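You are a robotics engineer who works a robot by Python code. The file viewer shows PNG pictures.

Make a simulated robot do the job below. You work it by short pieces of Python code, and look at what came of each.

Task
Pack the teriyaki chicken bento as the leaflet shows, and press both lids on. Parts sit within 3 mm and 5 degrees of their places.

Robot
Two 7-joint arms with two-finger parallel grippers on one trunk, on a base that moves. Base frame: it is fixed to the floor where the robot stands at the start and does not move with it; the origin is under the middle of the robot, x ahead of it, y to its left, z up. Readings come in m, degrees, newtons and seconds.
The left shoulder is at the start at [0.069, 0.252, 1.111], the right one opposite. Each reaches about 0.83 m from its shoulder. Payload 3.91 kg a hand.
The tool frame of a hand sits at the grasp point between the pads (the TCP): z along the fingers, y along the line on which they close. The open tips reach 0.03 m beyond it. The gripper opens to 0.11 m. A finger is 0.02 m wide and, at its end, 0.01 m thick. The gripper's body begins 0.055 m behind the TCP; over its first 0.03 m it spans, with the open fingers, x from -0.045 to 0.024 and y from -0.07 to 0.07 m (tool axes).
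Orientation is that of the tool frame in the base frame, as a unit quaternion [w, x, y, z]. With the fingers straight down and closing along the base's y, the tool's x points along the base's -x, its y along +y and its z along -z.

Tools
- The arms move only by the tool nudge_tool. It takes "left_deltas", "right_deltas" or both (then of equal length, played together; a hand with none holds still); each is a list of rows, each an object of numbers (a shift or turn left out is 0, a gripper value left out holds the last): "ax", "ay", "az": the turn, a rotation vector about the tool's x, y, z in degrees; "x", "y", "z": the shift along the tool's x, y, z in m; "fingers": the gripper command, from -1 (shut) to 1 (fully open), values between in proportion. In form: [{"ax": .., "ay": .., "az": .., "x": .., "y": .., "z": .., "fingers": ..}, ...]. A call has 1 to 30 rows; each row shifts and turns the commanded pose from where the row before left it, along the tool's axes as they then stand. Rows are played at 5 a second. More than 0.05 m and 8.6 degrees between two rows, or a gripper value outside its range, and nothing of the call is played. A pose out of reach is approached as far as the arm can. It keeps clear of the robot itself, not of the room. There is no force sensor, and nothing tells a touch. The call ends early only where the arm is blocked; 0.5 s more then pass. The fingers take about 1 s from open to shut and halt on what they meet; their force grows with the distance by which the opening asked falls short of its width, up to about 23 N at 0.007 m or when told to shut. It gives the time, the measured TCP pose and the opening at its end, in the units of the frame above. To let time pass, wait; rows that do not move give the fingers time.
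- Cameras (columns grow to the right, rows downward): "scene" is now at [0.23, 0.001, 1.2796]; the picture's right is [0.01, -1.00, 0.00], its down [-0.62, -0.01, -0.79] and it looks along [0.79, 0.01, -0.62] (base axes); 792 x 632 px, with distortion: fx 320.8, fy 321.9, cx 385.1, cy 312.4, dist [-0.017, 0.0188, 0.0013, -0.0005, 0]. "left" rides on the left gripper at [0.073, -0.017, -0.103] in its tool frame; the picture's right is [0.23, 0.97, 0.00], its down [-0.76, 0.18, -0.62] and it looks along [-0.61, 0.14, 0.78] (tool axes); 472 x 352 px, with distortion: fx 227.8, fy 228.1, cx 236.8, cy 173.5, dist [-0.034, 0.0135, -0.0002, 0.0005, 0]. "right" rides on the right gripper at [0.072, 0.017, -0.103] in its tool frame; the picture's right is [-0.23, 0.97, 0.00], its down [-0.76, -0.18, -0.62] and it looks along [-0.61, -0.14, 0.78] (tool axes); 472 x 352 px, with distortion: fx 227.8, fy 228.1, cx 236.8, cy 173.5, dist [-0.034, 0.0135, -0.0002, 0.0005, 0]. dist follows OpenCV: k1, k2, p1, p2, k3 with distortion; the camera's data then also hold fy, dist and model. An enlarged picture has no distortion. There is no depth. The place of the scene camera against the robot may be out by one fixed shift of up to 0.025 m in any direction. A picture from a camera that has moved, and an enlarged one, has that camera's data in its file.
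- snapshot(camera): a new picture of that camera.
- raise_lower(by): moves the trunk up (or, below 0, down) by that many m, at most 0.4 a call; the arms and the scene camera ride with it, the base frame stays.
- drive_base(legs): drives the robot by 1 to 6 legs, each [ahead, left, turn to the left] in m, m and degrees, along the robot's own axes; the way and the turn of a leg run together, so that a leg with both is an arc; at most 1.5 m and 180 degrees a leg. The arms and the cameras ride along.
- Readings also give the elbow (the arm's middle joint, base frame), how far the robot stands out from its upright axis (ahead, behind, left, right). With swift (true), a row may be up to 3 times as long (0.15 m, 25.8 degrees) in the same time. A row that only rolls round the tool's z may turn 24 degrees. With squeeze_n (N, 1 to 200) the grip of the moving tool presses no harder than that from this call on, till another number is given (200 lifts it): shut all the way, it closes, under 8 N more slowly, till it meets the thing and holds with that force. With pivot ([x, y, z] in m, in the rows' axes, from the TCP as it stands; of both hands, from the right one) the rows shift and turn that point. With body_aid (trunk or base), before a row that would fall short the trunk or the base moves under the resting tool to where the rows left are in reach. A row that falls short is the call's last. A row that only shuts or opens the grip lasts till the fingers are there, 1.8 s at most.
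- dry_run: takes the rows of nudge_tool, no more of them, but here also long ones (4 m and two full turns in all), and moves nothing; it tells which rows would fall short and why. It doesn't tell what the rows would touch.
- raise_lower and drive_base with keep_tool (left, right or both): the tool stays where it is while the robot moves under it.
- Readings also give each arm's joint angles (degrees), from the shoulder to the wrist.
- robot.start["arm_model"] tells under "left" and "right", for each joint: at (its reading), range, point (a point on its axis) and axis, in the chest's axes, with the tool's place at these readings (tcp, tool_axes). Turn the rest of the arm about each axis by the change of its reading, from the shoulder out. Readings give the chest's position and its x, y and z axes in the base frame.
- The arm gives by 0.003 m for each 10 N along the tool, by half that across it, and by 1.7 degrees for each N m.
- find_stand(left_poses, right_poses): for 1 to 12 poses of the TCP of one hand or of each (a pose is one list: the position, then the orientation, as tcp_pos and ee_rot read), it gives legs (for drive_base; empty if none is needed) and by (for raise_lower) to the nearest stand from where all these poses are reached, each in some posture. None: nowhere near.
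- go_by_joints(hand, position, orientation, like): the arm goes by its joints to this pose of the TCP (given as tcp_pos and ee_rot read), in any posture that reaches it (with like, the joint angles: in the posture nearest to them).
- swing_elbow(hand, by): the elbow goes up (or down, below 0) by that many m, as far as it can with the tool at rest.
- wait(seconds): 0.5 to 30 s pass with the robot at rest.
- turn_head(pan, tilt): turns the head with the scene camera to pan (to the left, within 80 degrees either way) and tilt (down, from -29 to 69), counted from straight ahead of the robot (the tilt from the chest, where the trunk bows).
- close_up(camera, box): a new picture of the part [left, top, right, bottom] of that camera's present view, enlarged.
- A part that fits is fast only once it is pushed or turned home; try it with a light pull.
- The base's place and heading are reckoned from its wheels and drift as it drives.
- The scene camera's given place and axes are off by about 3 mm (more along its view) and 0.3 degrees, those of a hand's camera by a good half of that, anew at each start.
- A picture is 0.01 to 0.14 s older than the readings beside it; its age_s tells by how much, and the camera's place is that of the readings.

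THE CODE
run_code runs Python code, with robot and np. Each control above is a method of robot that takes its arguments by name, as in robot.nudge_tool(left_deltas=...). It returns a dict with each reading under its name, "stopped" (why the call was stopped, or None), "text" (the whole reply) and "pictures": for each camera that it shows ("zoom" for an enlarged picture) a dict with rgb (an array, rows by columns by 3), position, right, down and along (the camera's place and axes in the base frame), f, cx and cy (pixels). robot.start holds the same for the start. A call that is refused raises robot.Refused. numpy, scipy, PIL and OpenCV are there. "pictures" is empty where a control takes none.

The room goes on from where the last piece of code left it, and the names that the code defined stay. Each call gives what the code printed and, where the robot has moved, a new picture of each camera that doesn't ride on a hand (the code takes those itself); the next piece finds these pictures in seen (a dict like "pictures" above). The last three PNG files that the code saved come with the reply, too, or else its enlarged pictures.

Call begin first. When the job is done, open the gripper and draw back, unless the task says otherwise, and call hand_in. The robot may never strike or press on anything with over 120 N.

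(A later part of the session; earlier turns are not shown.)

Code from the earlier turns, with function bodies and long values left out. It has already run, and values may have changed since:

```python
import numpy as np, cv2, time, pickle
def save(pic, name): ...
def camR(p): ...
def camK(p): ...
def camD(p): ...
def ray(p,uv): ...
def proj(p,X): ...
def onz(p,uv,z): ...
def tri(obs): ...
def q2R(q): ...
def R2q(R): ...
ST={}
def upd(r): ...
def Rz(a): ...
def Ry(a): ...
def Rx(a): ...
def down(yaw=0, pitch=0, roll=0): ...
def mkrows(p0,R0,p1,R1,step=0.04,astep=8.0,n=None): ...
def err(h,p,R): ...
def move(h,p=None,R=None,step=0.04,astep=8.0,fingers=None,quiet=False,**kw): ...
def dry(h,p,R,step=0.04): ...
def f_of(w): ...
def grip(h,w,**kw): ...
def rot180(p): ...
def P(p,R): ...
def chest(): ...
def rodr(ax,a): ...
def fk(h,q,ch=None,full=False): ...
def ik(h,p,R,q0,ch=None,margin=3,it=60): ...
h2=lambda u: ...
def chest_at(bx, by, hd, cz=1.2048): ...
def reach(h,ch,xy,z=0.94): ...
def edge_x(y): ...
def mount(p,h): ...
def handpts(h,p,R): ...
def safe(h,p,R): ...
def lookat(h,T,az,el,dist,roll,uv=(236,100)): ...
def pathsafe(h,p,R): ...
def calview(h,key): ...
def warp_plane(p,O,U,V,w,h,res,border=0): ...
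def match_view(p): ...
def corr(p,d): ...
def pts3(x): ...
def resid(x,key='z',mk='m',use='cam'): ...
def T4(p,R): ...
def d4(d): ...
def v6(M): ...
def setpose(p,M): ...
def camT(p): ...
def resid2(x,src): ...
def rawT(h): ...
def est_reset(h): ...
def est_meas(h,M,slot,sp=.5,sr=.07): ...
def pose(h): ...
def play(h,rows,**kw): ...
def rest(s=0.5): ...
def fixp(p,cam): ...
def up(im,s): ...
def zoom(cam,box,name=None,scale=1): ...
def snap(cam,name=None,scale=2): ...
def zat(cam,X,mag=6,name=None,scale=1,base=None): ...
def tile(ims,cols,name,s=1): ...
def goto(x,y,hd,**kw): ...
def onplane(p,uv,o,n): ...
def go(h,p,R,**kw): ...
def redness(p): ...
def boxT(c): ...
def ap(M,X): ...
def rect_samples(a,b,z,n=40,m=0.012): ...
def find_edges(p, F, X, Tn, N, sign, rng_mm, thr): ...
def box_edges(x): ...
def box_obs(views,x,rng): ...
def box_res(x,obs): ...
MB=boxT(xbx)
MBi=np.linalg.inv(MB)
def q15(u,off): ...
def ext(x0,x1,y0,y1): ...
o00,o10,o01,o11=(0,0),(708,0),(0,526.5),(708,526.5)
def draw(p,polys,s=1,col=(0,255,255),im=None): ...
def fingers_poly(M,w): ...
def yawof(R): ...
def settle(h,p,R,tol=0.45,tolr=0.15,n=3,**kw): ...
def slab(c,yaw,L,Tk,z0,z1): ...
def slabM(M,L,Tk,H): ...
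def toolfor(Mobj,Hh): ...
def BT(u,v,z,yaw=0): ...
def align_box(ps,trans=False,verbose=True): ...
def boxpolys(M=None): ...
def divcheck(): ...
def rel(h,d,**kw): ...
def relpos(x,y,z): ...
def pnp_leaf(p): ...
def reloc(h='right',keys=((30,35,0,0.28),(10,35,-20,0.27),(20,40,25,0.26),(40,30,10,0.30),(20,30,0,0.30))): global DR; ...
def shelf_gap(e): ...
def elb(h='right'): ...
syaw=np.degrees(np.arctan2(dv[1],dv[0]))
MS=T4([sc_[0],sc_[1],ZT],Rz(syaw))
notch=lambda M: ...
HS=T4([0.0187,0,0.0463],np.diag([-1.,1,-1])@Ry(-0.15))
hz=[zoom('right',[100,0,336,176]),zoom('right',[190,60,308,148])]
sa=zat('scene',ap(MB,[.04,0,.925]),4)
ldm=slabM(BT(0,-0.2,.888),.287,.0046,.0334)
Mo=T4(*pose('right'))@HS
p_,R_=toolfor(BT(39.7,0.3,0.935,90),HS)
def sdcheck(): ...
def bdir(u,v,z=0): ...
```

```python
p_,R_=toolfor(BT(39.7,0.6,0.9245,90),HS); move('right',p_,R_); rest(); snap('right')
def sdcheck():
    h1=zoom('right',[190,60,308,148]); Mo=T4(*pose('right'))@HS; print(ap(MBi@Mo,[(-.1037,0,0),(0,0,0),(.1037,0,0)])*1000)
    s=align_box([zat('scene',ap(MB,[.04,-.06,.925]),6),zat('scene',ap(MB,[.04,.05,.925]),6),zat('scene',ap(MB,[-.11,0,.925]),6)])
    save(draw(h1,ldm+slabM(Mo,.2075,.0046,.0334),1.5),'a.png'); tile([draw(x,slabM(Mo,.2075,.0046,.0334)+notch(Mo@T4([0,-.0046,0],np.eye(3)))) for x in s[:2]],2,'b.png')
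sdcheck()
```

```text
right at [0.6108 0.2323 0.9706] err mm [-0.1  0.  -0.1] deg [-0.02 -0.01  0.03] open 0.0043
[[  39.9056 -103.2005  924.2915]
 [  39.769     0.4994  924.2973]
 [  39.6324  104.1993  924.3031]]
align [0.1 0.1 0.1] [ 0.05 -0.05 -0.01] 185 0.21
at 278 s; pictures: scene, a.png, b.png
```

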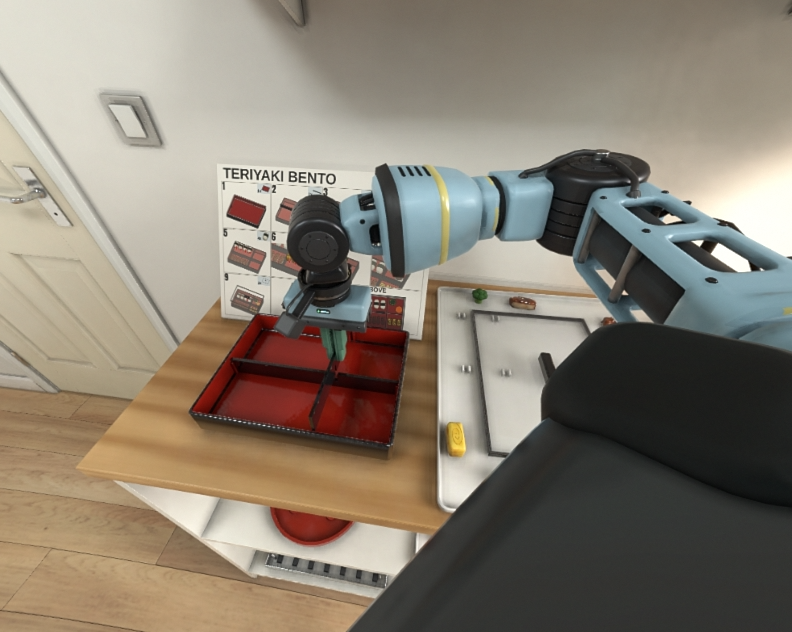

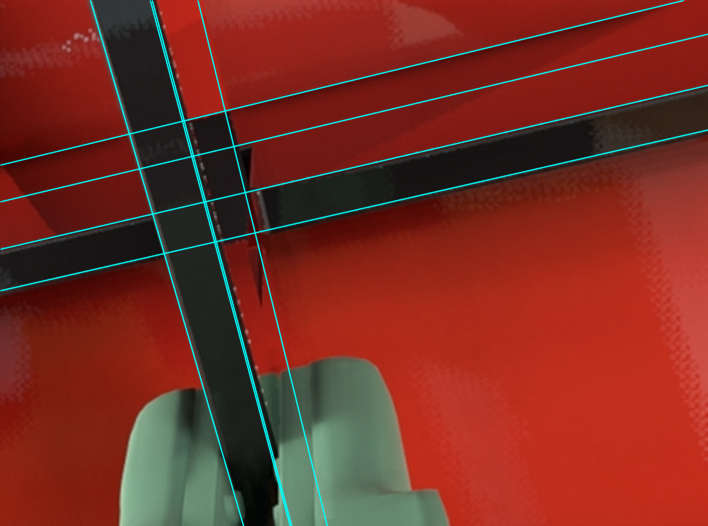

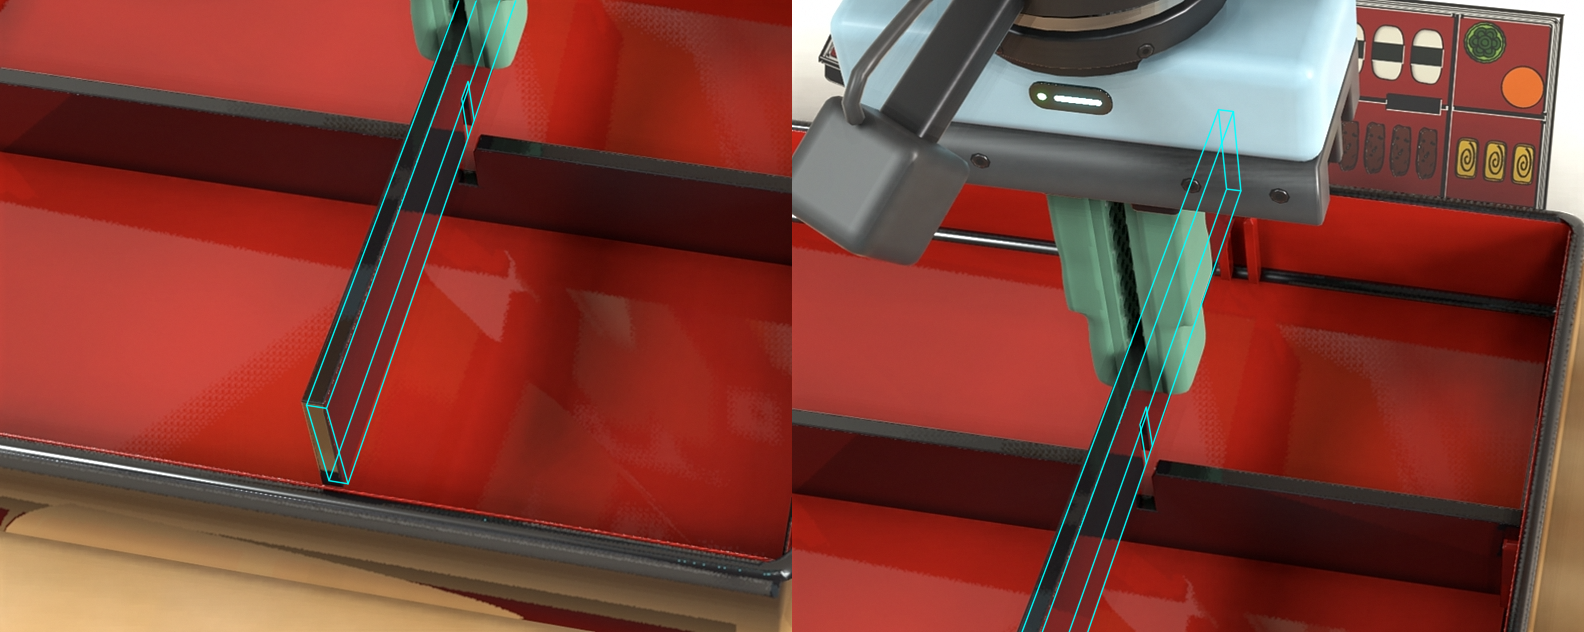

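```python
rel('right',bdir(0.5,-0.1,-2)); rel('right',[0,0,-0.014],step=0.002); rest(); snap('right'); sdcheck(); print(err('right',p_,R_))
```

```text
right at [0.6108 0.2317 0.9686] err mm [ 0.1 -0.   0. ] deg [ 0.01 -0.    0.  ] open 0.0043
right at [0.6108 0.2319 0.9545] err mm [ 0.   0.2 -0. ] deg [-0.01 -0.01  0.  ] open 0.0044
[[  40.2514 -103.2798  908.2887]
 [  40.0541    0.42    908.3314]
 [  39.8569  104.1198  908.3741]]
align [0.1 0.1 0.1] [ 0.05 -0.03  0.01] 182 0.21
(array([ -0.1688,  -0.2746, -16.1609]), array([-0.0772, -0.0327,  0.109 ]))
at 281 s; pictures: scene, a.png, b.png
```

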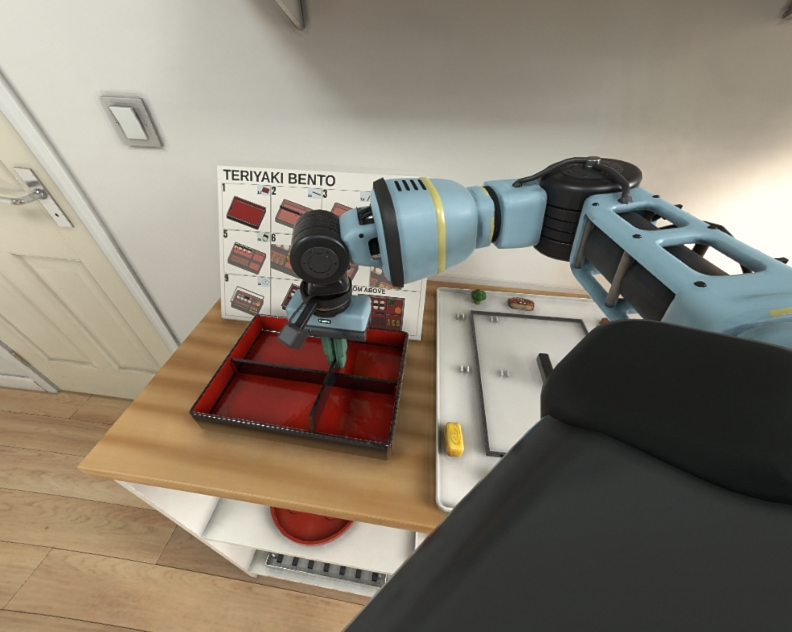

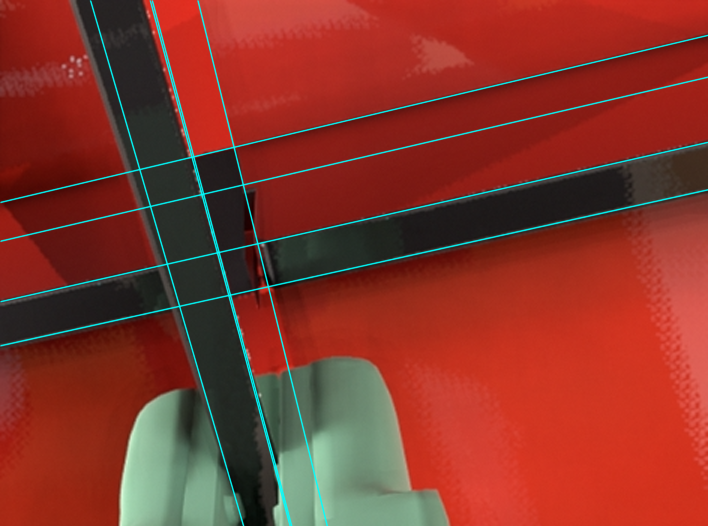

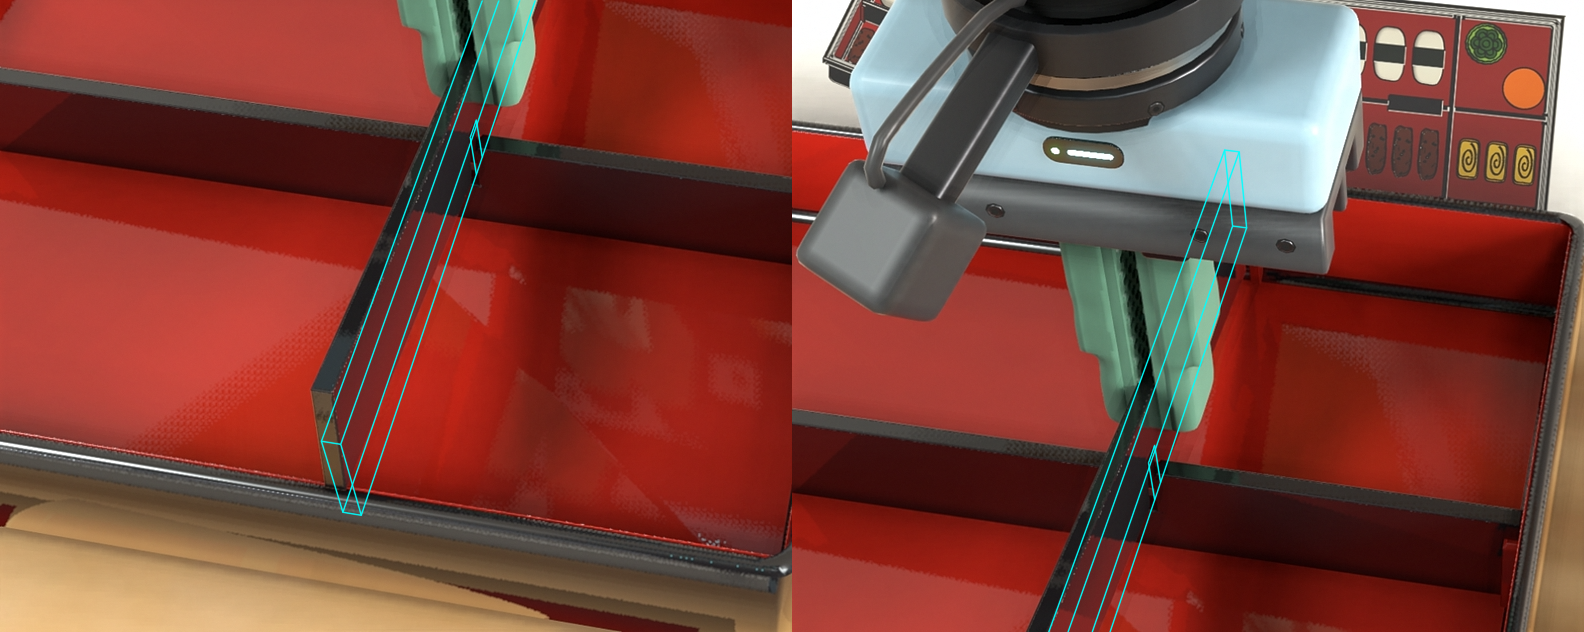

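```python
rel('right',[0,0,0.02],step=0.004); rel('right',[0,0,0.035],step=0.01); rest(); print(ST['right_opening'])
go('right',(0.62,0.17,1.02),down(6.58),step=0.02); go('right',(0.62,0.17,1.02),down(100),astep=6); rest()
sv=zat('scene',pose('right')[0]+[0,0,-0.03],3.5); Mo=T4(*pose('right'))@HS; snap('right')
save(draw(sv,slabM(Mo,.2075,.0046,.0334)+fingers_poly(T4(*pose('right')),.0043),1.5),'a.png')
```

```text
right at [0.6108 0.2318 0.9747] err mm [ 0.1 -0.2  0.1] deg [ 0.13 -0.68  0.09] open 0.0043
right at [0.611  0.2314 1.0096] err mm [ 0.2 -0.4 -0.1] deg [-0.    0.07  0.  ] open 0.0043
0.0043
right at [0.6196 0.1705 1.0199] err mm [-0.4  0.5 -0.1] deg [-0.07 -0.   -0.16] open 0.0043
right at [0.62   0.1696 1.0201] err mm [ 0.  -0.4  0.1] deg [ 0.01 -0.14  0.23] open 0.0043
at 289 s; pictures: scene, a.png
```

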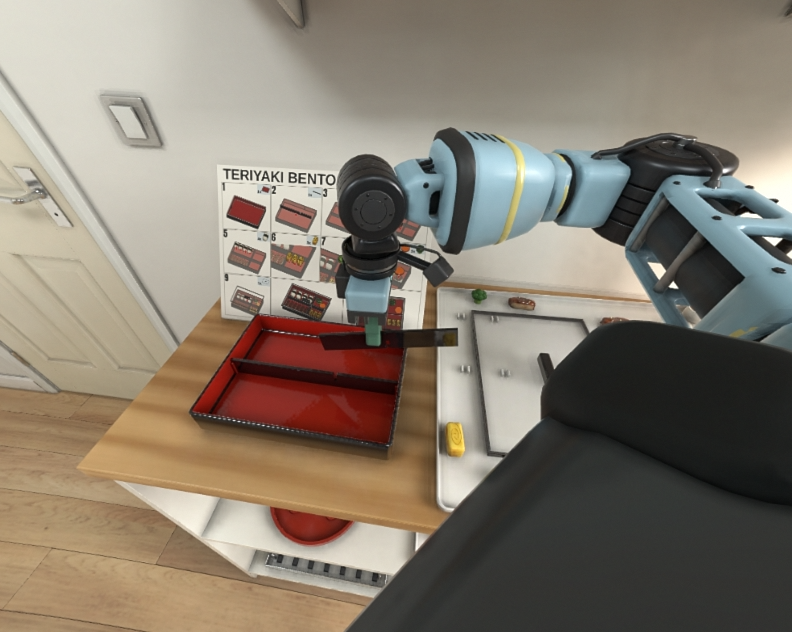

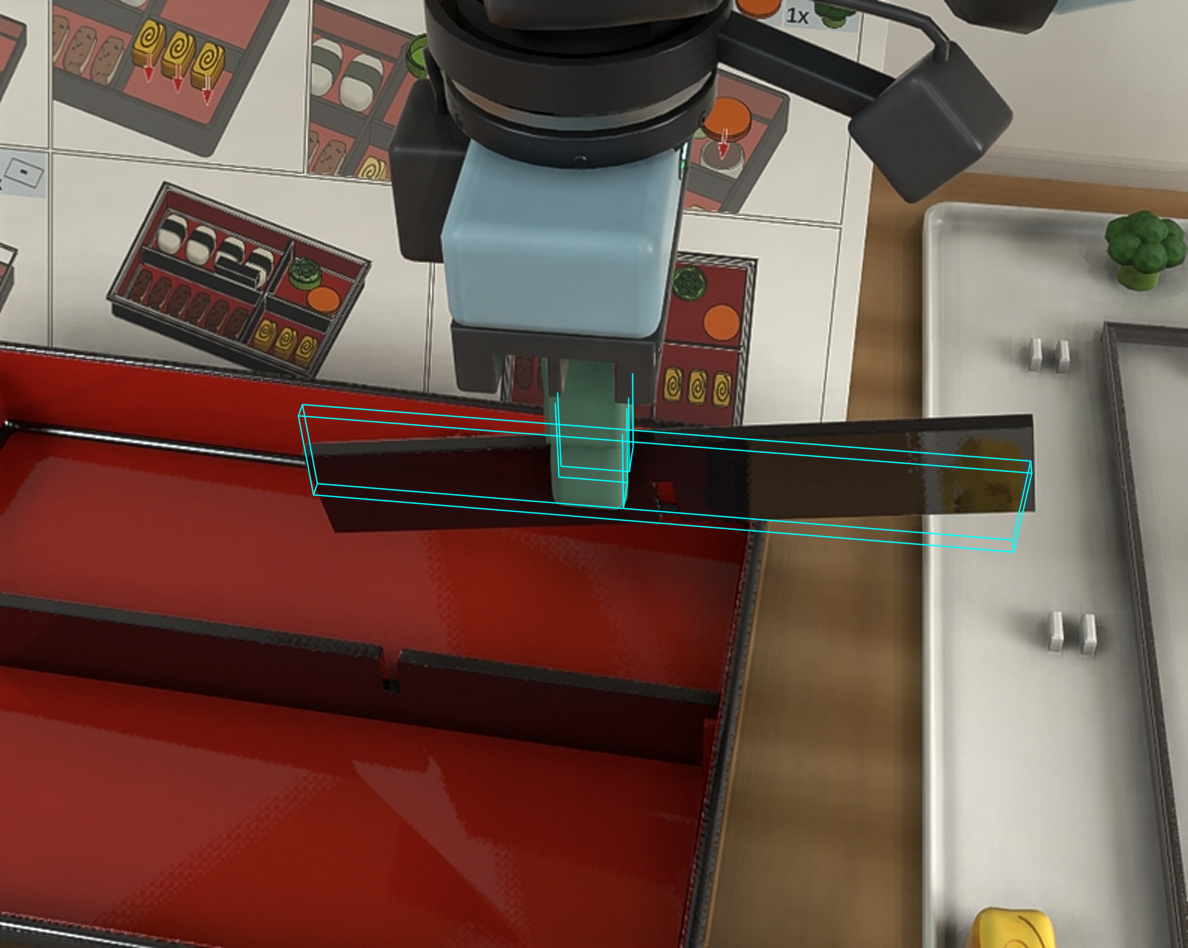

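```python
Mt=T4(*pose('right')); Mti=np.linalg.inv(Mt); s15=lambda u:q15(u,(0,0))
def ontool(p,uv,y): return ap(Mti,onplane(p,s15(uv),ap(Mt,[0,y,0]),Mt[:3,1]))
print(Mti[:3,:3]@(sv['position']-Mt[:3,3]))
cs=[ontool(sv,u,0.0023) for u in[(334,532),(1035,511),(1032,428),(304,457)]]; print(np.array(cs)*1000)
print('finger',ontool(sv,(553,495),0.010)*1000,ontool(sv,(625,500),0.010)*1000, ontool(sv,(590,507),0.0123)*1000)
print(np.degrees(np.arctan2(cs[1][2]-cs[0][2],cs[1][0]-cs[0][0])),np.linalg.norm(cs[1]-cs[0]),(cs[0]+cs[1])/2)
```

```text
[ 0.0508  0.3317 -0.3277]
[[-80.5046   2.3     62.7842]
 [126.3151   2.3     28.3526]
 [120.4623   2.3     -4.3704]
 [-85.3745   2.3     30.1919]]
finger [-10.4119  10.      29.4222] [10.3449 10.     29.078 ] [ 0.5493 12.3    30.6795]
-9.451995732280116 0.20966622543271568 [0.0229 0.0023 0.0456]
at 289 s; pictures: none, as the robot has not moved
```

```python
HS2=T4([0.0229,0,0.0456],np.diag([-1.,1,-1])@Ry(9.45))
go('right',(0.70,-0.03,1.02),down(97),step=0.03); go('right',(0.80,-0.18,1.02),down(97),step=0.03)
MS2=MS@T4([0.012,0.003,0],np.eye(3))
p_,R_=toolfor(T4([0,0,0.06],np.eye(3))@MS2,HS2); go('right',p_,R_,step=0.03)
p_,R_=toolfor(T4([0,0,0.006],np.eye(3))@MS2,HS2); go('right',p_,R_,step=0.015); settle('right',p_,R_,tolr=0.25,n=2)
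sv2=zat('scene',ap(MS2,[0,0,0.015]),6); h1=zoom('right',[150,5,350,195]); Mo=T4(*pose('right'))@HS2
tile([draw(sv2,slabM(Mo,.208,.0046,.0334)),draw(h1,slabM(Mo,.208,.0046,.0334),1.5)],2,'a.png')
```

```text
right at [ 0.6984 -0.0297  1.0195] err mm [-1.6  0.3 -0.5] deg [ 0.06  0.07 -0.11] open 0.0043
right at [ 0.8009 -0.1805  1.0202] err mm [ 0.9 -0.5  0.2] deg [0.06 0.07 0.02] open 0.0043
right at [ 0.9227 -0.268   0.9953] err mm [-0.  -0.8  0.7] deg [-0.22 -0.13  0.04] open 0.0043
right at [ 0.9224 -0.2661  0.9401] err mm [-0.3  1.1 -0.4] deg [ 0.13  0.14 -0.01] open 0.0043
  settled right [ 0.9231 -0.2673  0.9404] [ 0.3 -0.1 -0.1] [ 0.09  0.02 -0.  ] open 0.0043
at 297 s; pictures: scene, a.png
```

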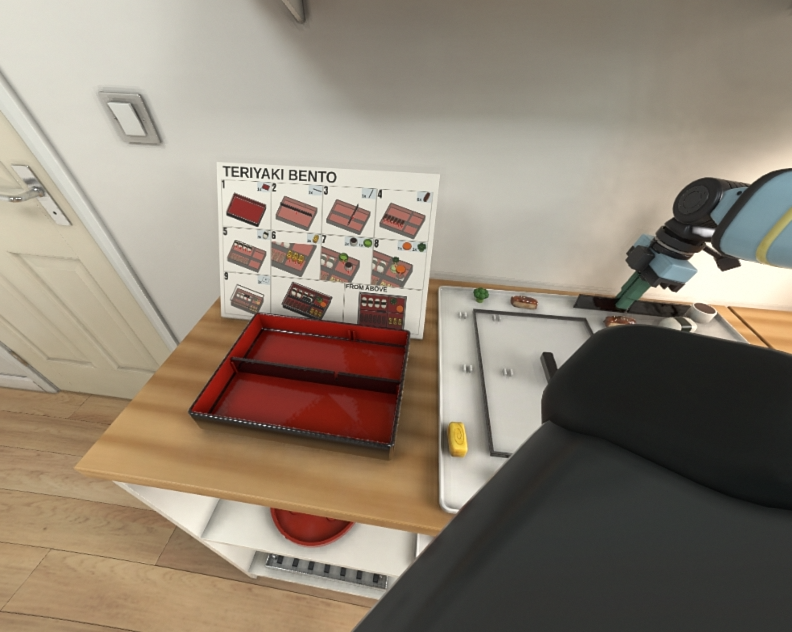

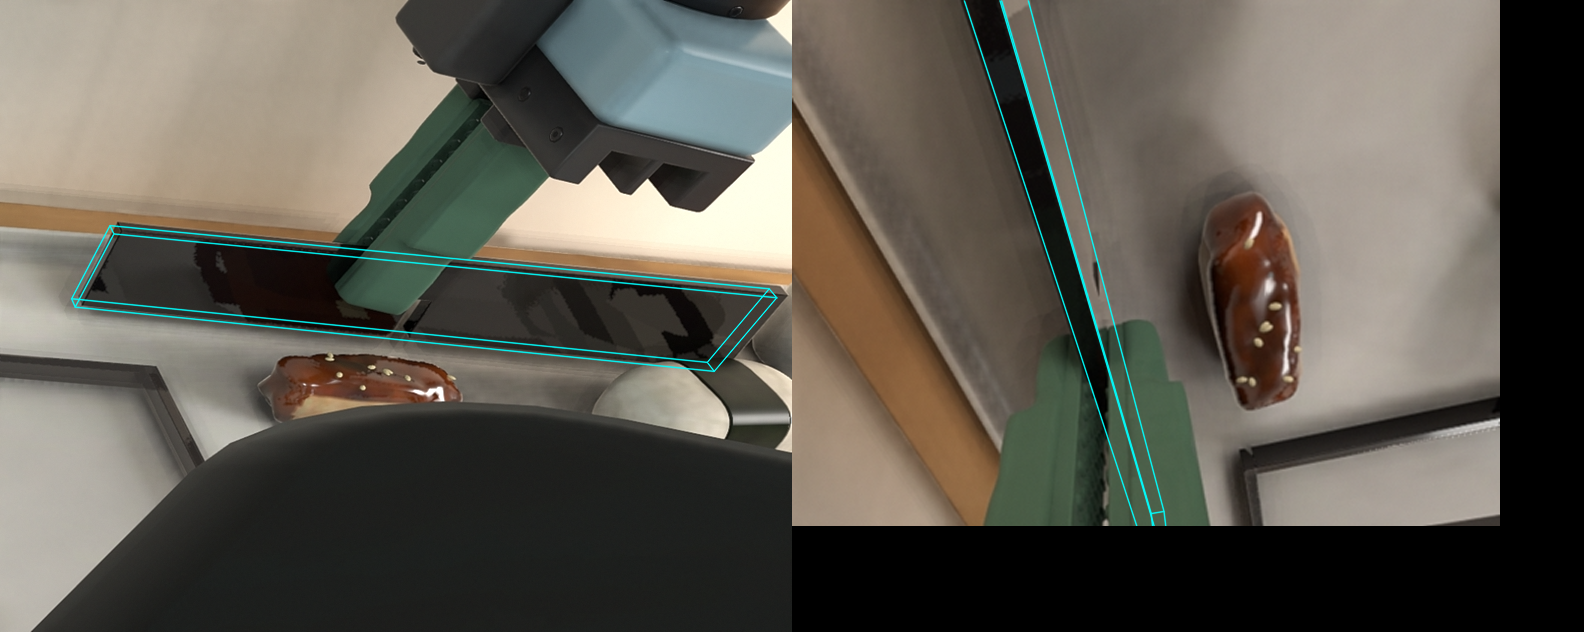

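```python
rel('right',[0,0,-0.0064],step=0.002); rest(); grip('right',0.014); rest(0.8)
move('right',pose('right')[0]-0.05*pose('right')[1][:,2],step=0.01)
gp=ap(MS2,[-0.045,0,0]); Rg=down(syaw)
go('right',(gp[0],gp[1],0.975),Rg); rest(); e1=zat('right',ap(MS2,[-.104,0,.03]),5); w1=zoom('right',[150,0,350,190])
gq=ap(MS2,[0.085,0,0]); go('right',(gq[0],gq[1],0.975),Rg); rest(); w2=zoom('right',[150,0,350,190]); 
gq=ap(MS2,[0.155,0,0]); go('right',(gq[0],gq[1],0.975),Rg); rest(); e2=zat('right',ap(MS2,[.104,0,.03]),5)
tile([draw(p,slabM(MS2,.208,.0046,.0334),1.5) for p in(e1,e2,w1,w2)],2,'a.png')
```

```text
right at [ 0.9229 -0.2675  0.9341] err mm [-0.2 -0.1  0.1] deg [ 0.02  0.01 -0.  ] open 0.0043
right at [ 0.9241 -0.2759  0.9834] err mm [ 0.3 -0.2 -0.1] deg [ 0.04  0.01 -0.01] open 0.014
right at [ 0.9304 -0.3267  0.9753] err mm [0.2 0.2 0.3] deg [-0.06 -0.06  0.02] open 0.014
right at [ 0.9141 -0.1976  0.9734] err mm [ 0.1  0.2 -1.6] deg [-0.06 -0.07  0.03] open 0.014
right at [ 0.9053 -0.1284  0.9745] err mm [-0.1 -0.  -0.5] deg [-0.05 -0.05  0.02] open 0.014
at 306 s; pictures: scene, a.png
```

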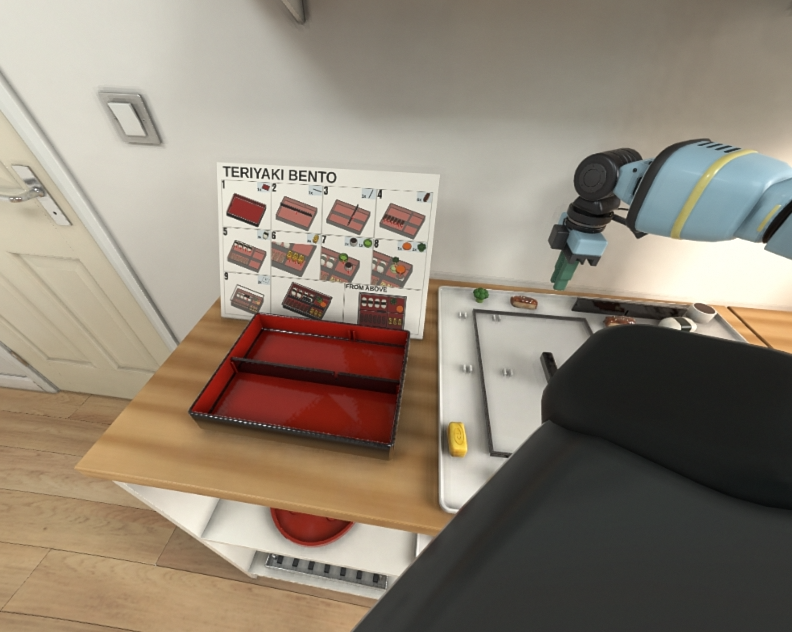

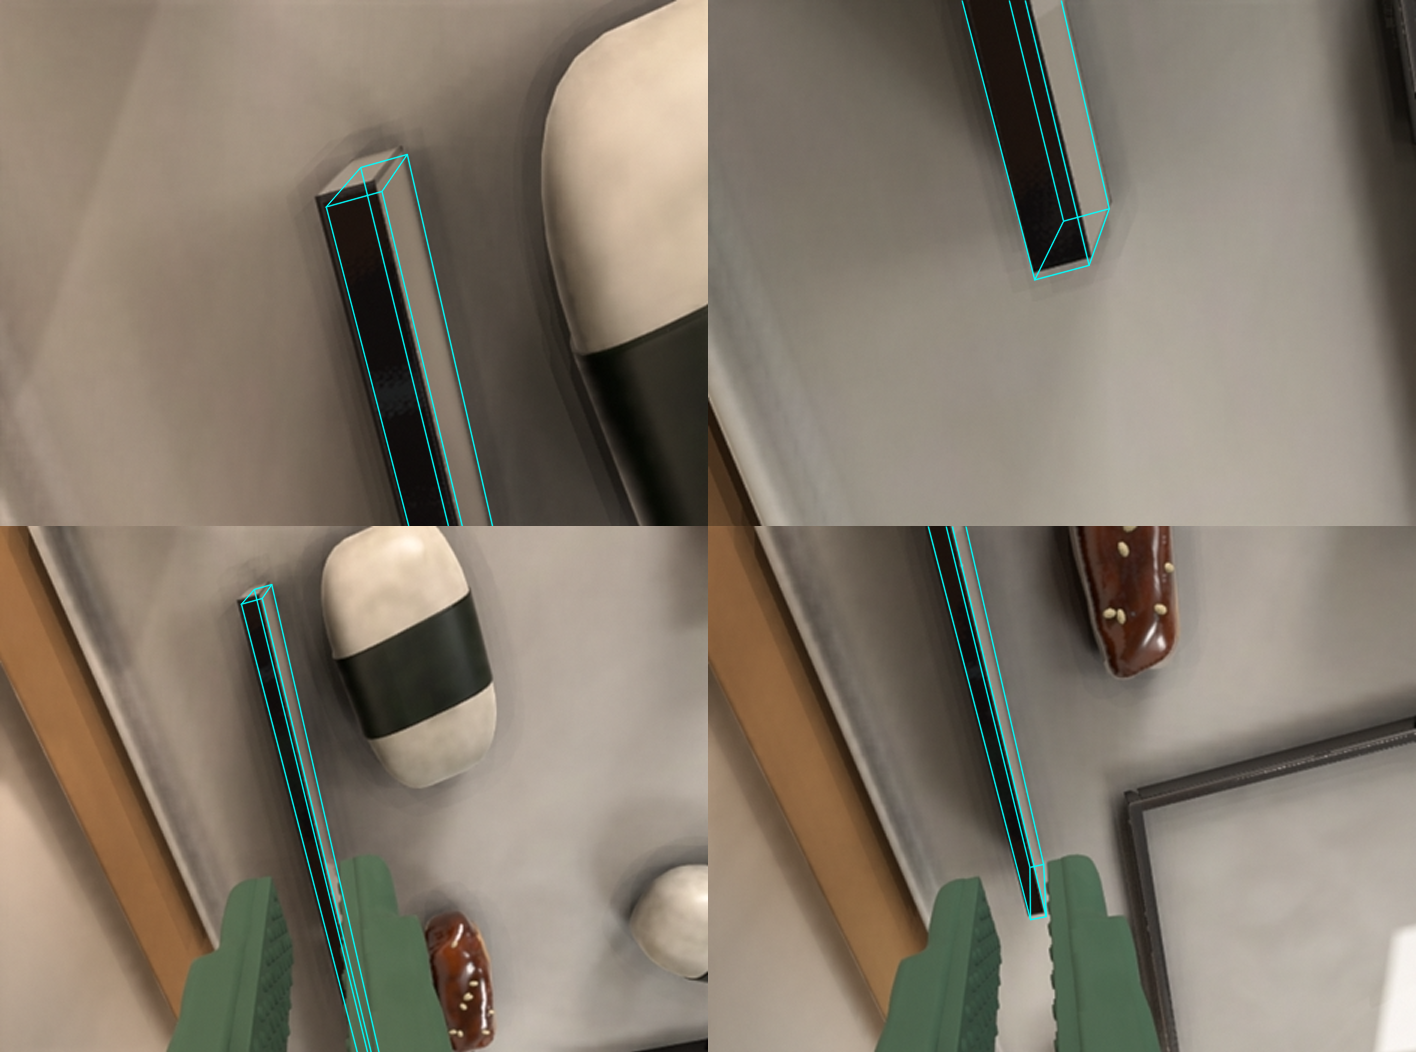

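```python
M2i=np.linalg.inv(MS2)
pa=ap(M2i,onz(e1,[q15((316,196),o00),q15((375,180),o00)],.9192)); pb=ap(M2i,onz(e2,[q15((1033,273),o10),q15((1088,258),o10)],.9192)); print(pa*1000,pb*1000)
print('rice',ap(M2i,onz(w1,[q15(u,o01) for u in[(322,600),(338,662),(368,738),(395,777),(420,787)]],.902))*1000)
cc=(pa.mean(0)+pb.mean(0))/2; dd=pb.mean(0)-pa.mean(0); MS3=MS2@T4([cc[0],cc[1],0],Rz(np.degrees(np.arctan2(dd[1],dd[0])))); print(cc,dd)
grip('right',0.024); grip('right',0.0125)
gp=ap(MS3,[-0.047,0,0]); Rg=down(np.degrees(np.arctan2(MS3[1,0],MS3[0,0])))
go('right',(gp[0],gp[1],0.975),Rg); move('right',(gp[0],gp[1],0.956),Rg,step=0.01); settle('right',(gp[0],gp[1],0.956),Rg,tolr=0.3,n=2)
w1=zoom('right',[150,0,350,190]); Mn=w1['tcp']@T4([0,0,0.024],np.eye(3))
save(draw(w1,slabM(MS3,.2084,.0046,.0334)+fingers_poly(Mn,.0125),2),'a.png')
```

```text
[[-104.838    -2.8432   33.4   ]
 [-104.8082    2.0046   33.4   ]] [[103.5393  -2.2687  33.4   ]
 [103.519    2.3797  33.4   ]]
rice [[-99.351   14.3626  16.2   ]
 [-85.8949  15.3858  16.2   ]
 [-66.6221  19.491   16.2   ]
 [-54.8952  24.9533  16.2   ]
 [-50.6155  31.3253  16.2   ]]
[-0.0006 -0.0002  0.0334] [0.2084 0.0005 0.    ]
right at [ 0.9302 -0.3306  0.9763] err mm [-0.7 -1.1  1.3] deg [0.2  0.08 0.05] open 0.0122
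right at [ 0.9311 -0.3295  0.9563] err mm [ 0.2 -0.1  0.3] deg [ 0.04  0.05 -0.05] open 0.0122
  settled right [ 0.9309 -0.3295  0.9561] [ 0.1 -0.   0.1] [-0.01 -0.02 -0.05] open 0.0122
at 312 s; pictures: scene, a.png
```

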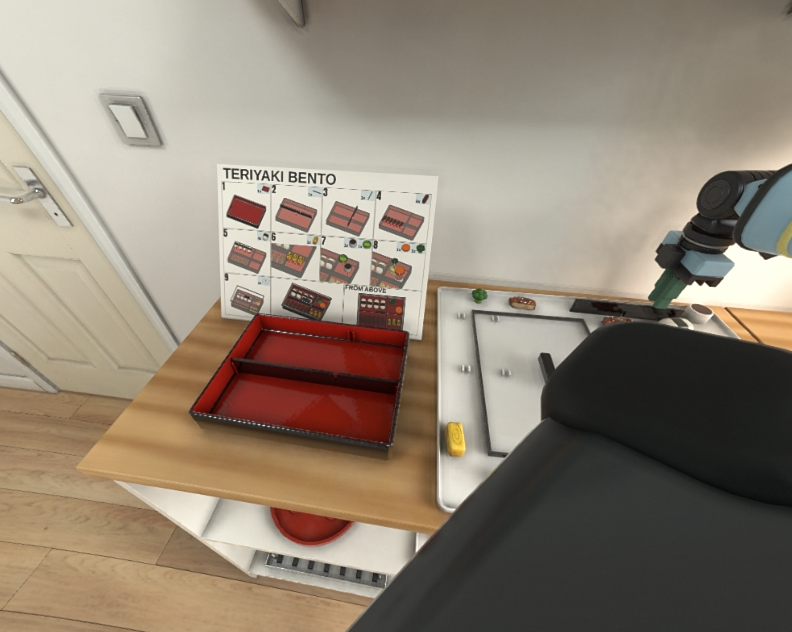

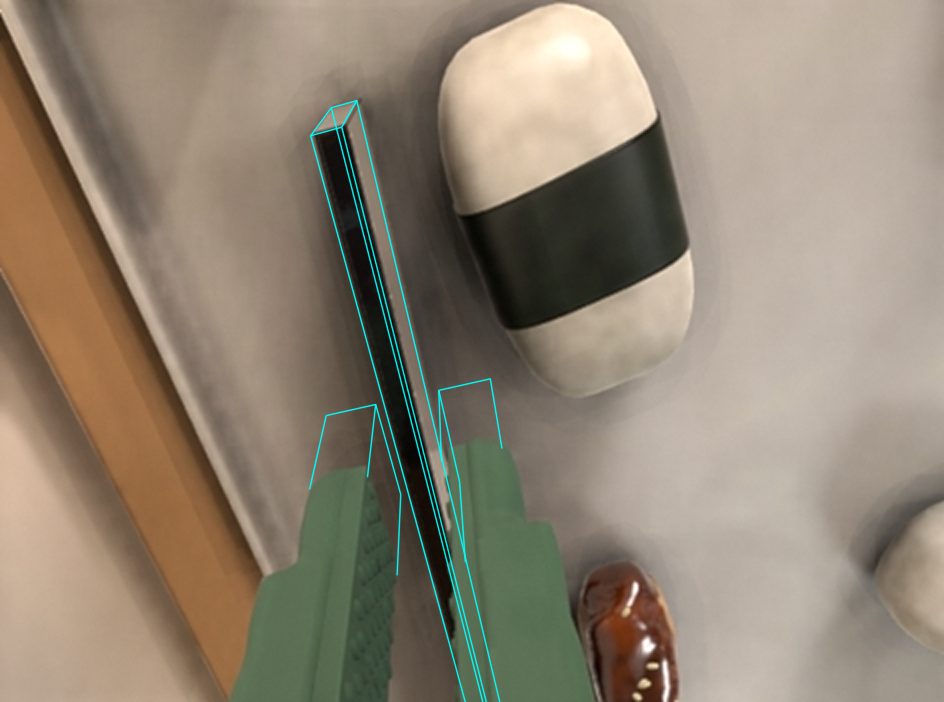

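```python
move('right',(gp[0],gp[1],0.925),Rg,step=0.006); settle('right',(gp[0],gp[1],0.925),Rg,tolr=0.3,n=1)
print(grip('right',0.0,squeeze_n=200)); rest(); g0=zoom('right',[150,0,268,88])
HS=np.linalg.inv(g0['tcp'])@MS3; print(HS)
rel('right',[0,0,0.012],step=0.004); rel('right',[0,0,0.065],step=0.02); rest(); g1=zoom('right',[150,0,268,88]); print(ST['right_opening'])
tile([draw(g,slabM(g['tcp']@HS,.2084,.0046,.0334),1.5) for g in(g0,g1)],2,'a.png')
```

```text
right at [ 0.9311 -0.3296  0.9249] err mm [ 0.2 -0.1 -0.1] deg [ 0.03  0.03 -0.04] open 0.0122
  settled right [ 0.9313 -0.3296  0.925 ] [ 0.4 -0.1  0. ] [ 0.02  0.02 -0.09] open 0.0122
0.0041
[[-1.      0.002  -0.0002 -0.0472]
 [ 0.002   1.      0.0002  0.0005]
 [ 0.0002  0.0002 -1.      0.0393]
 [ 0.      0.      0.      1.    ]]
right at [ 0.9311 -0.3294  0.9368] err mm [-0.2  0.2 -0.3] deg [-0.02  0.01  0.  ] open 0.0041
right at [ 0.9309 -0.3294  1.0019] err mm [-0.2  0.   0.2] deg [-0.09 -0.02  0.01] open 0.0041
0.0041
at 318 s; pictures: scene, a.png
```

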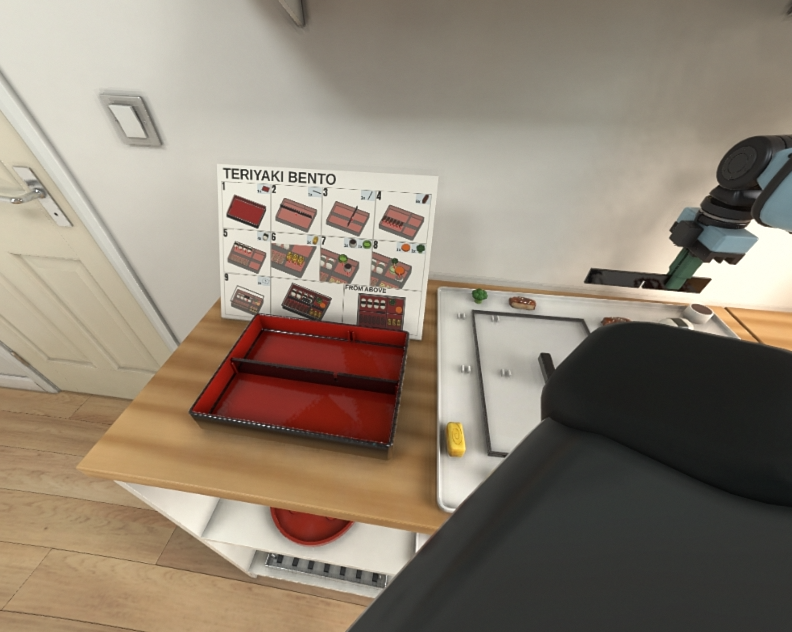

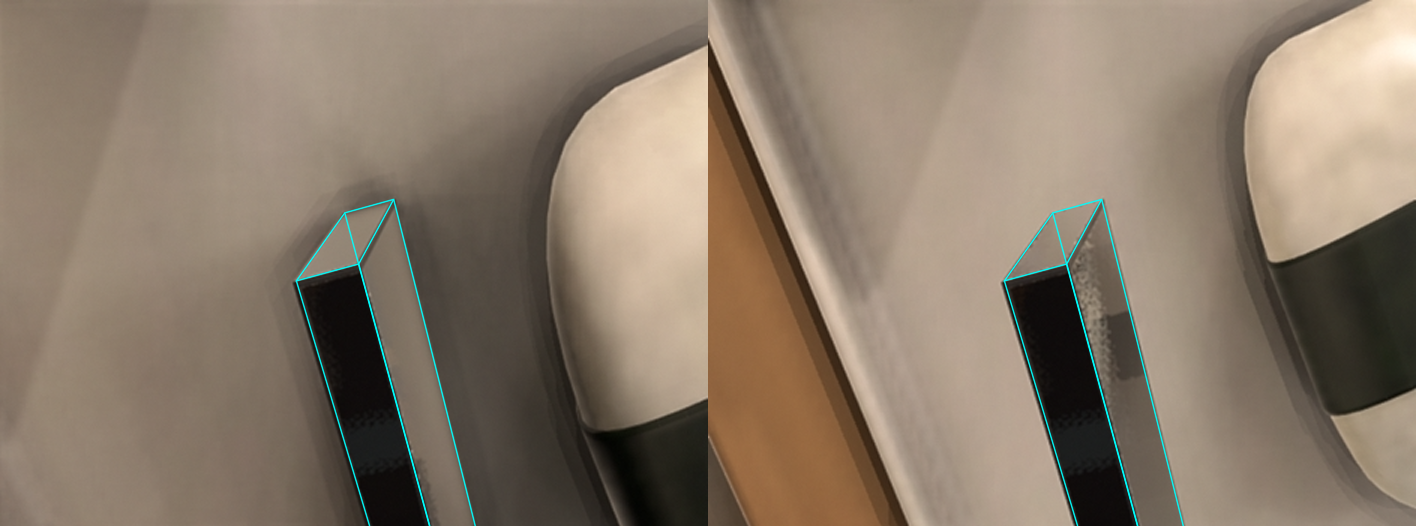

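```python
HS=T4([-0.0472,0.0002,0.0393],np.diag([-1.,1,-1]))
def sdpose(u,vn,zn,tilt):
    # near bottom end at (u,vn,zn); far end raised by tilt
    return BT(u,vn,zn,90)@T4([0,0,0],Ry(-tilt))@T4([0.1042,0,0],np.eye(3))
go('right',(0.78,-0.20,1.005),down(97),step=0.03); go('right',(0.66,-0.10,1.005),down(60),step=0.03,astep=6); go('right',(0.655,-0.02,1.005),down(60),step=0.03)
go('right',(0.59,0.12,1.005),down(60),step=0.03,astep=6); go('right',(0.56,0.18,1.005),down(6.58),step=0.03,astep=6)
p_,R_=toolfor(sdpose(39.8,-102.3,0.95,2.5),HS); go('right',p_,R_,step=0.02)
p_,R_=toolfor(sdpose(39.8,-102.3,0.933,2.5),HS); go('right',p_,R_,step=0.006); settle('right',p_,R_,tolr=0.2,n=2)
ribsN=[ap(MB,[(u-.0016,-.1045,.915),(u-.0016,-.1003,.915),(u+.0016,-.1003,.915),(u+.0016,-.1045,.915)]) for u in(.0351,.0444)]
def sdcheck():
    h1=zoom('right',[165,0,244,59]); Mo=T4(*pose('right'))@HS; print(ap(MBi@Mo,[(-.1042,0,0),(0,0,0),(.1042,0,0)])*1000)
    s=align_box([zat('scene',ap(MB,[.04,.03,.925]),5),zat('scene',ap(MB,[-.11,0,.925]),6)])
    tile([up(h1['rgb'],1.5),draw(h1,boxpolys()+ribsN+slabM(Mo,.2084,.0046,.0334),1.5)],2,'a.png'); save(draw(s[0],slabM(Mo,.2084,.0046,.0334)),'b.png'); return h1
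h1=sdcheck()
```

```text
right at [ 0.7804 -0.1993  1.004 ] err mm [ 0.4  0.7 -1. ] deg [-0.13 -0.01  0.02] open 0.0041
right at [ 0.6588 -0.1008  1.0056] err mm [-1.2 -0.8  0.6] deg [-0.06  0.3  -0.1 ] open 0.0041
right at [ 0.6565 -0.02    1.0052] err mm [ 1.5 -0.   0.2] deg [ 0.09 -0.15 -0.05] open 0.0041
right at [0.5896 0.1217 1.0045] err mm [-0.4  1.7 -0.5] deg [-0.03 -0.13 -0.05] open 0.0041
right at [0.5597 0.1802 1.0045] err mm [-0.3  0.2 -0.5] deg [-0.21  0.18  0.07] open 0.0041
right at [0.5431 0.2221 0.9925] err mm [-1.7 -2.3  0.7] deg [ 0.15 -0.16  0.14] open 0.0041
right at [0.5454 0.2256 0.9749] err mm [0.5 1.2 0.2] deg [ 0.12 -0.36  0.09] open 0.0041
  settled right [0.5448 0.2242 0.9749] [-0.  -0.2  0.1] [0.1  0.11 0.05] open 0.0041
[[  39.9451 -102.441   933.2308]
 [  39.8705    1.6677  937.5902]
 [  39.7959  105.7765  941.9497]]
align [0.1 2.3 0. ] [ 0.24 -0.02  0.11] 151 0.23
at 330 s; pictures: scene, a.png, b.png
```

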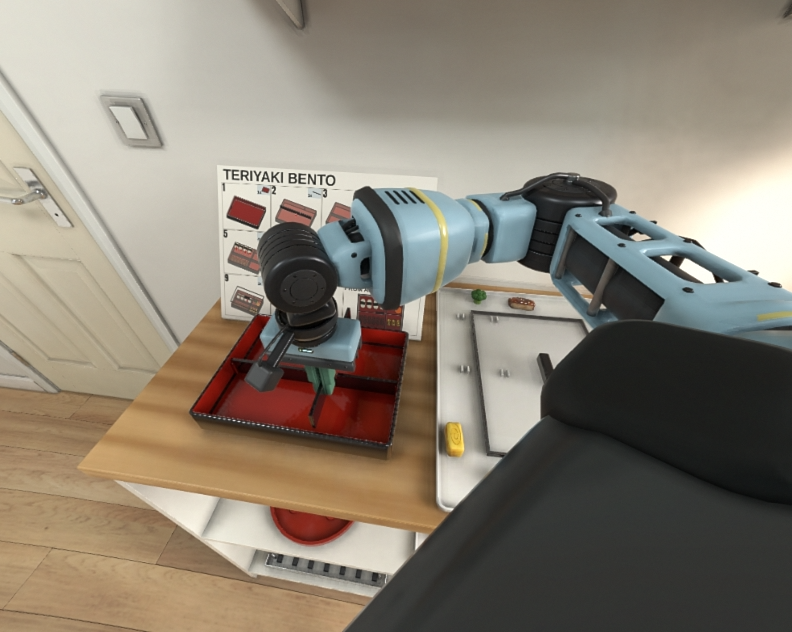

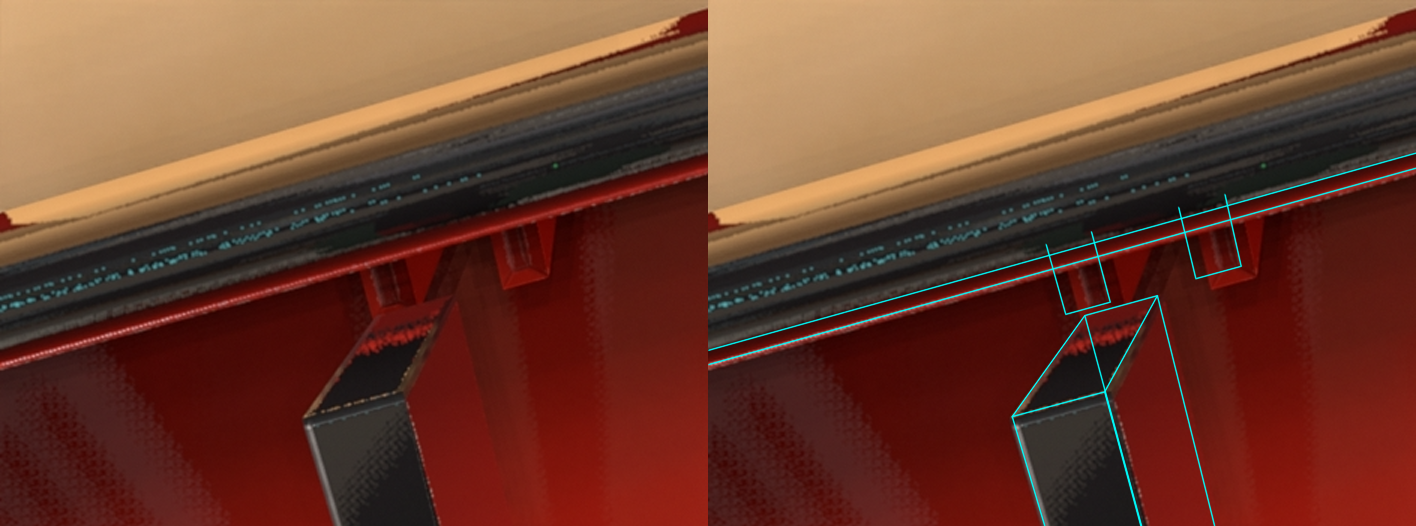

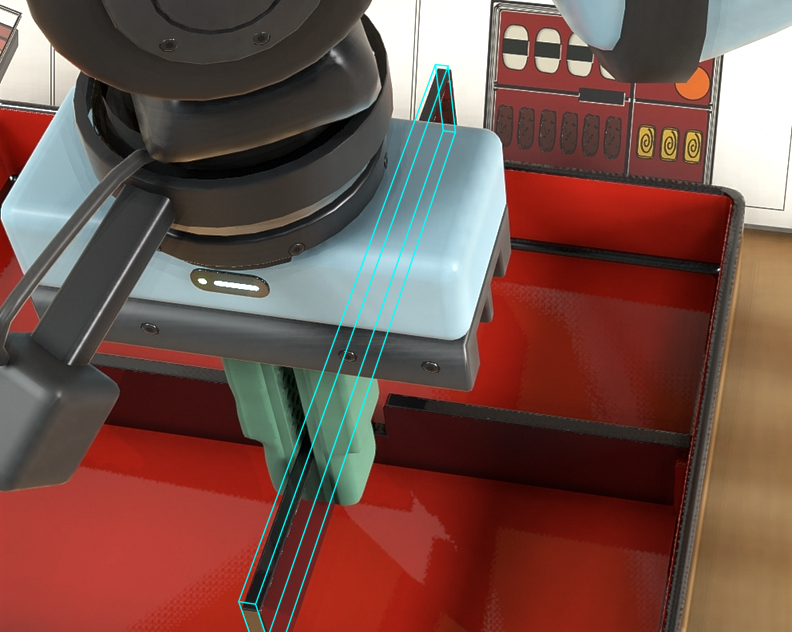

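```python
def sdpose(u,vn,zn,tilt,yaw=-0.1):
    return BT(u,vn,zn,90+yaw)@T4([0,0,0],Ry(-tilt))@T4([0.1042,0,0],np.eye(3))
p_,R_=toolfor(sdpose(39.1,-102.6,0.933,2.5),HS); move('right',p_,R_)
p_,R_=toolfor(sdpose(39.1,-102.6,0.9215,2.5),HS); move('right',p_,R_,step=0.003); rest(); h1=sdcheck()
```

```text
right at [0.5445 0.2246 0.9747] err mm [-0.  -0.3 -0. ] deg [-0.25  0.19 -0.28] open 0.0041
right at [0.5447 0.2248 0.9633] err mm [ 0.2 -0.1  0. ] deg [-0.   -0.25  0.3 ] open 0.0041
[[  39.6224 -102.3353  921.2737]
 [  39.1348    1.7473  926.1963]
 [  38.6472  105.8298  931.1189]]
align [0.2 0.2 0.1] [ 0.05 -0.02  0.07] 158 0.23
at 332 s; pictures: scene, a.png, b.png
```

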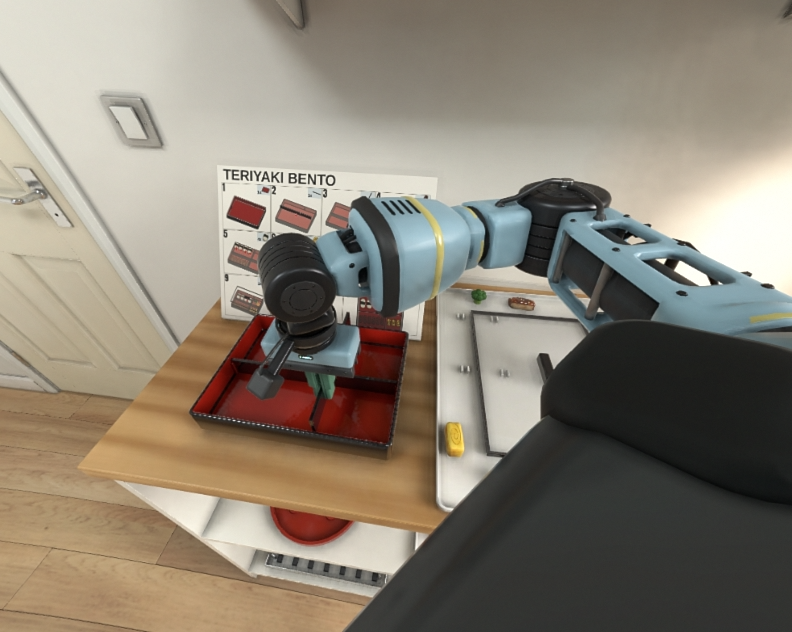

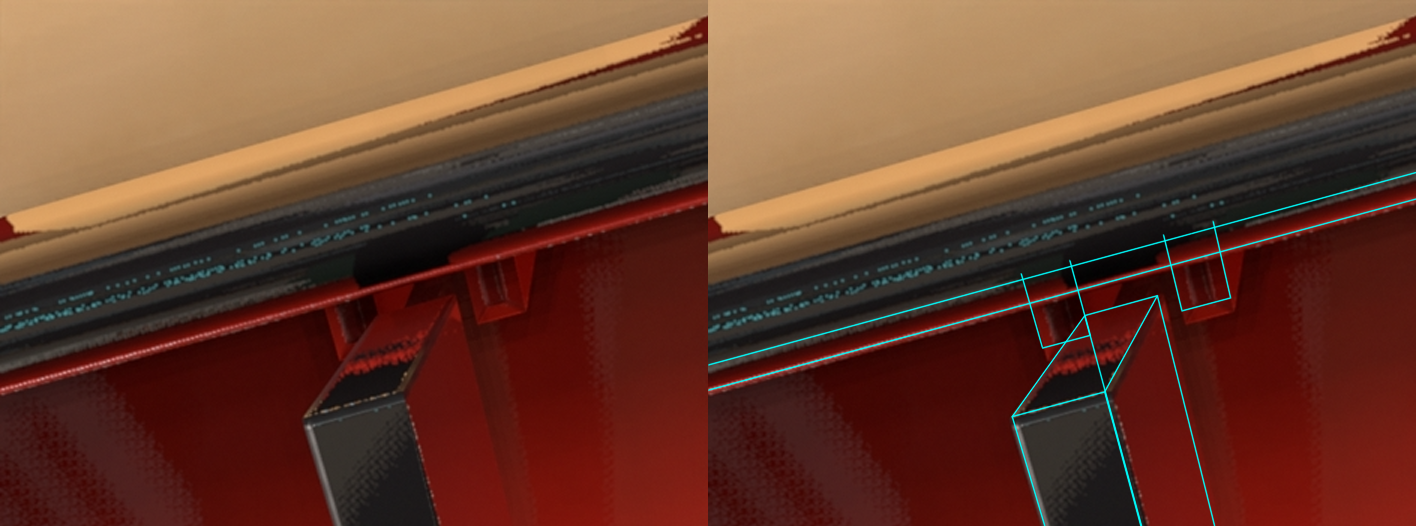

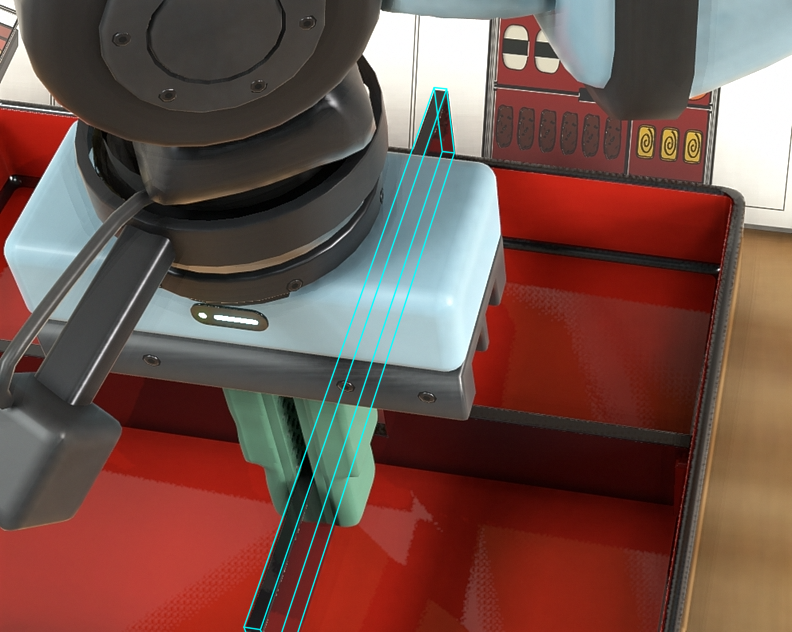

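```python
p_,R_=toolfor(sdpose(39.3,-104.05,0.9215,2.5,-0.15),HS); move('right',p_,R_); rest(); h1=sdcheck()
```

```text
right at [0.5433 0.2246 0.9633] err mm [0.2 0.1 0.1] deg [-0.25  0.19 -0.  ] open 0.0041
[[  39.3286 -103.8105  921.8879]
 [  39.7715    0.3081  925.9823]
 [  40.2144  104.4267  930.0766]]
align [0.1 0.2 0.1] [ 0.05 -0.03  0.05] 157 0.27
at 333 s; pictures: scene, a.png, b.png
```

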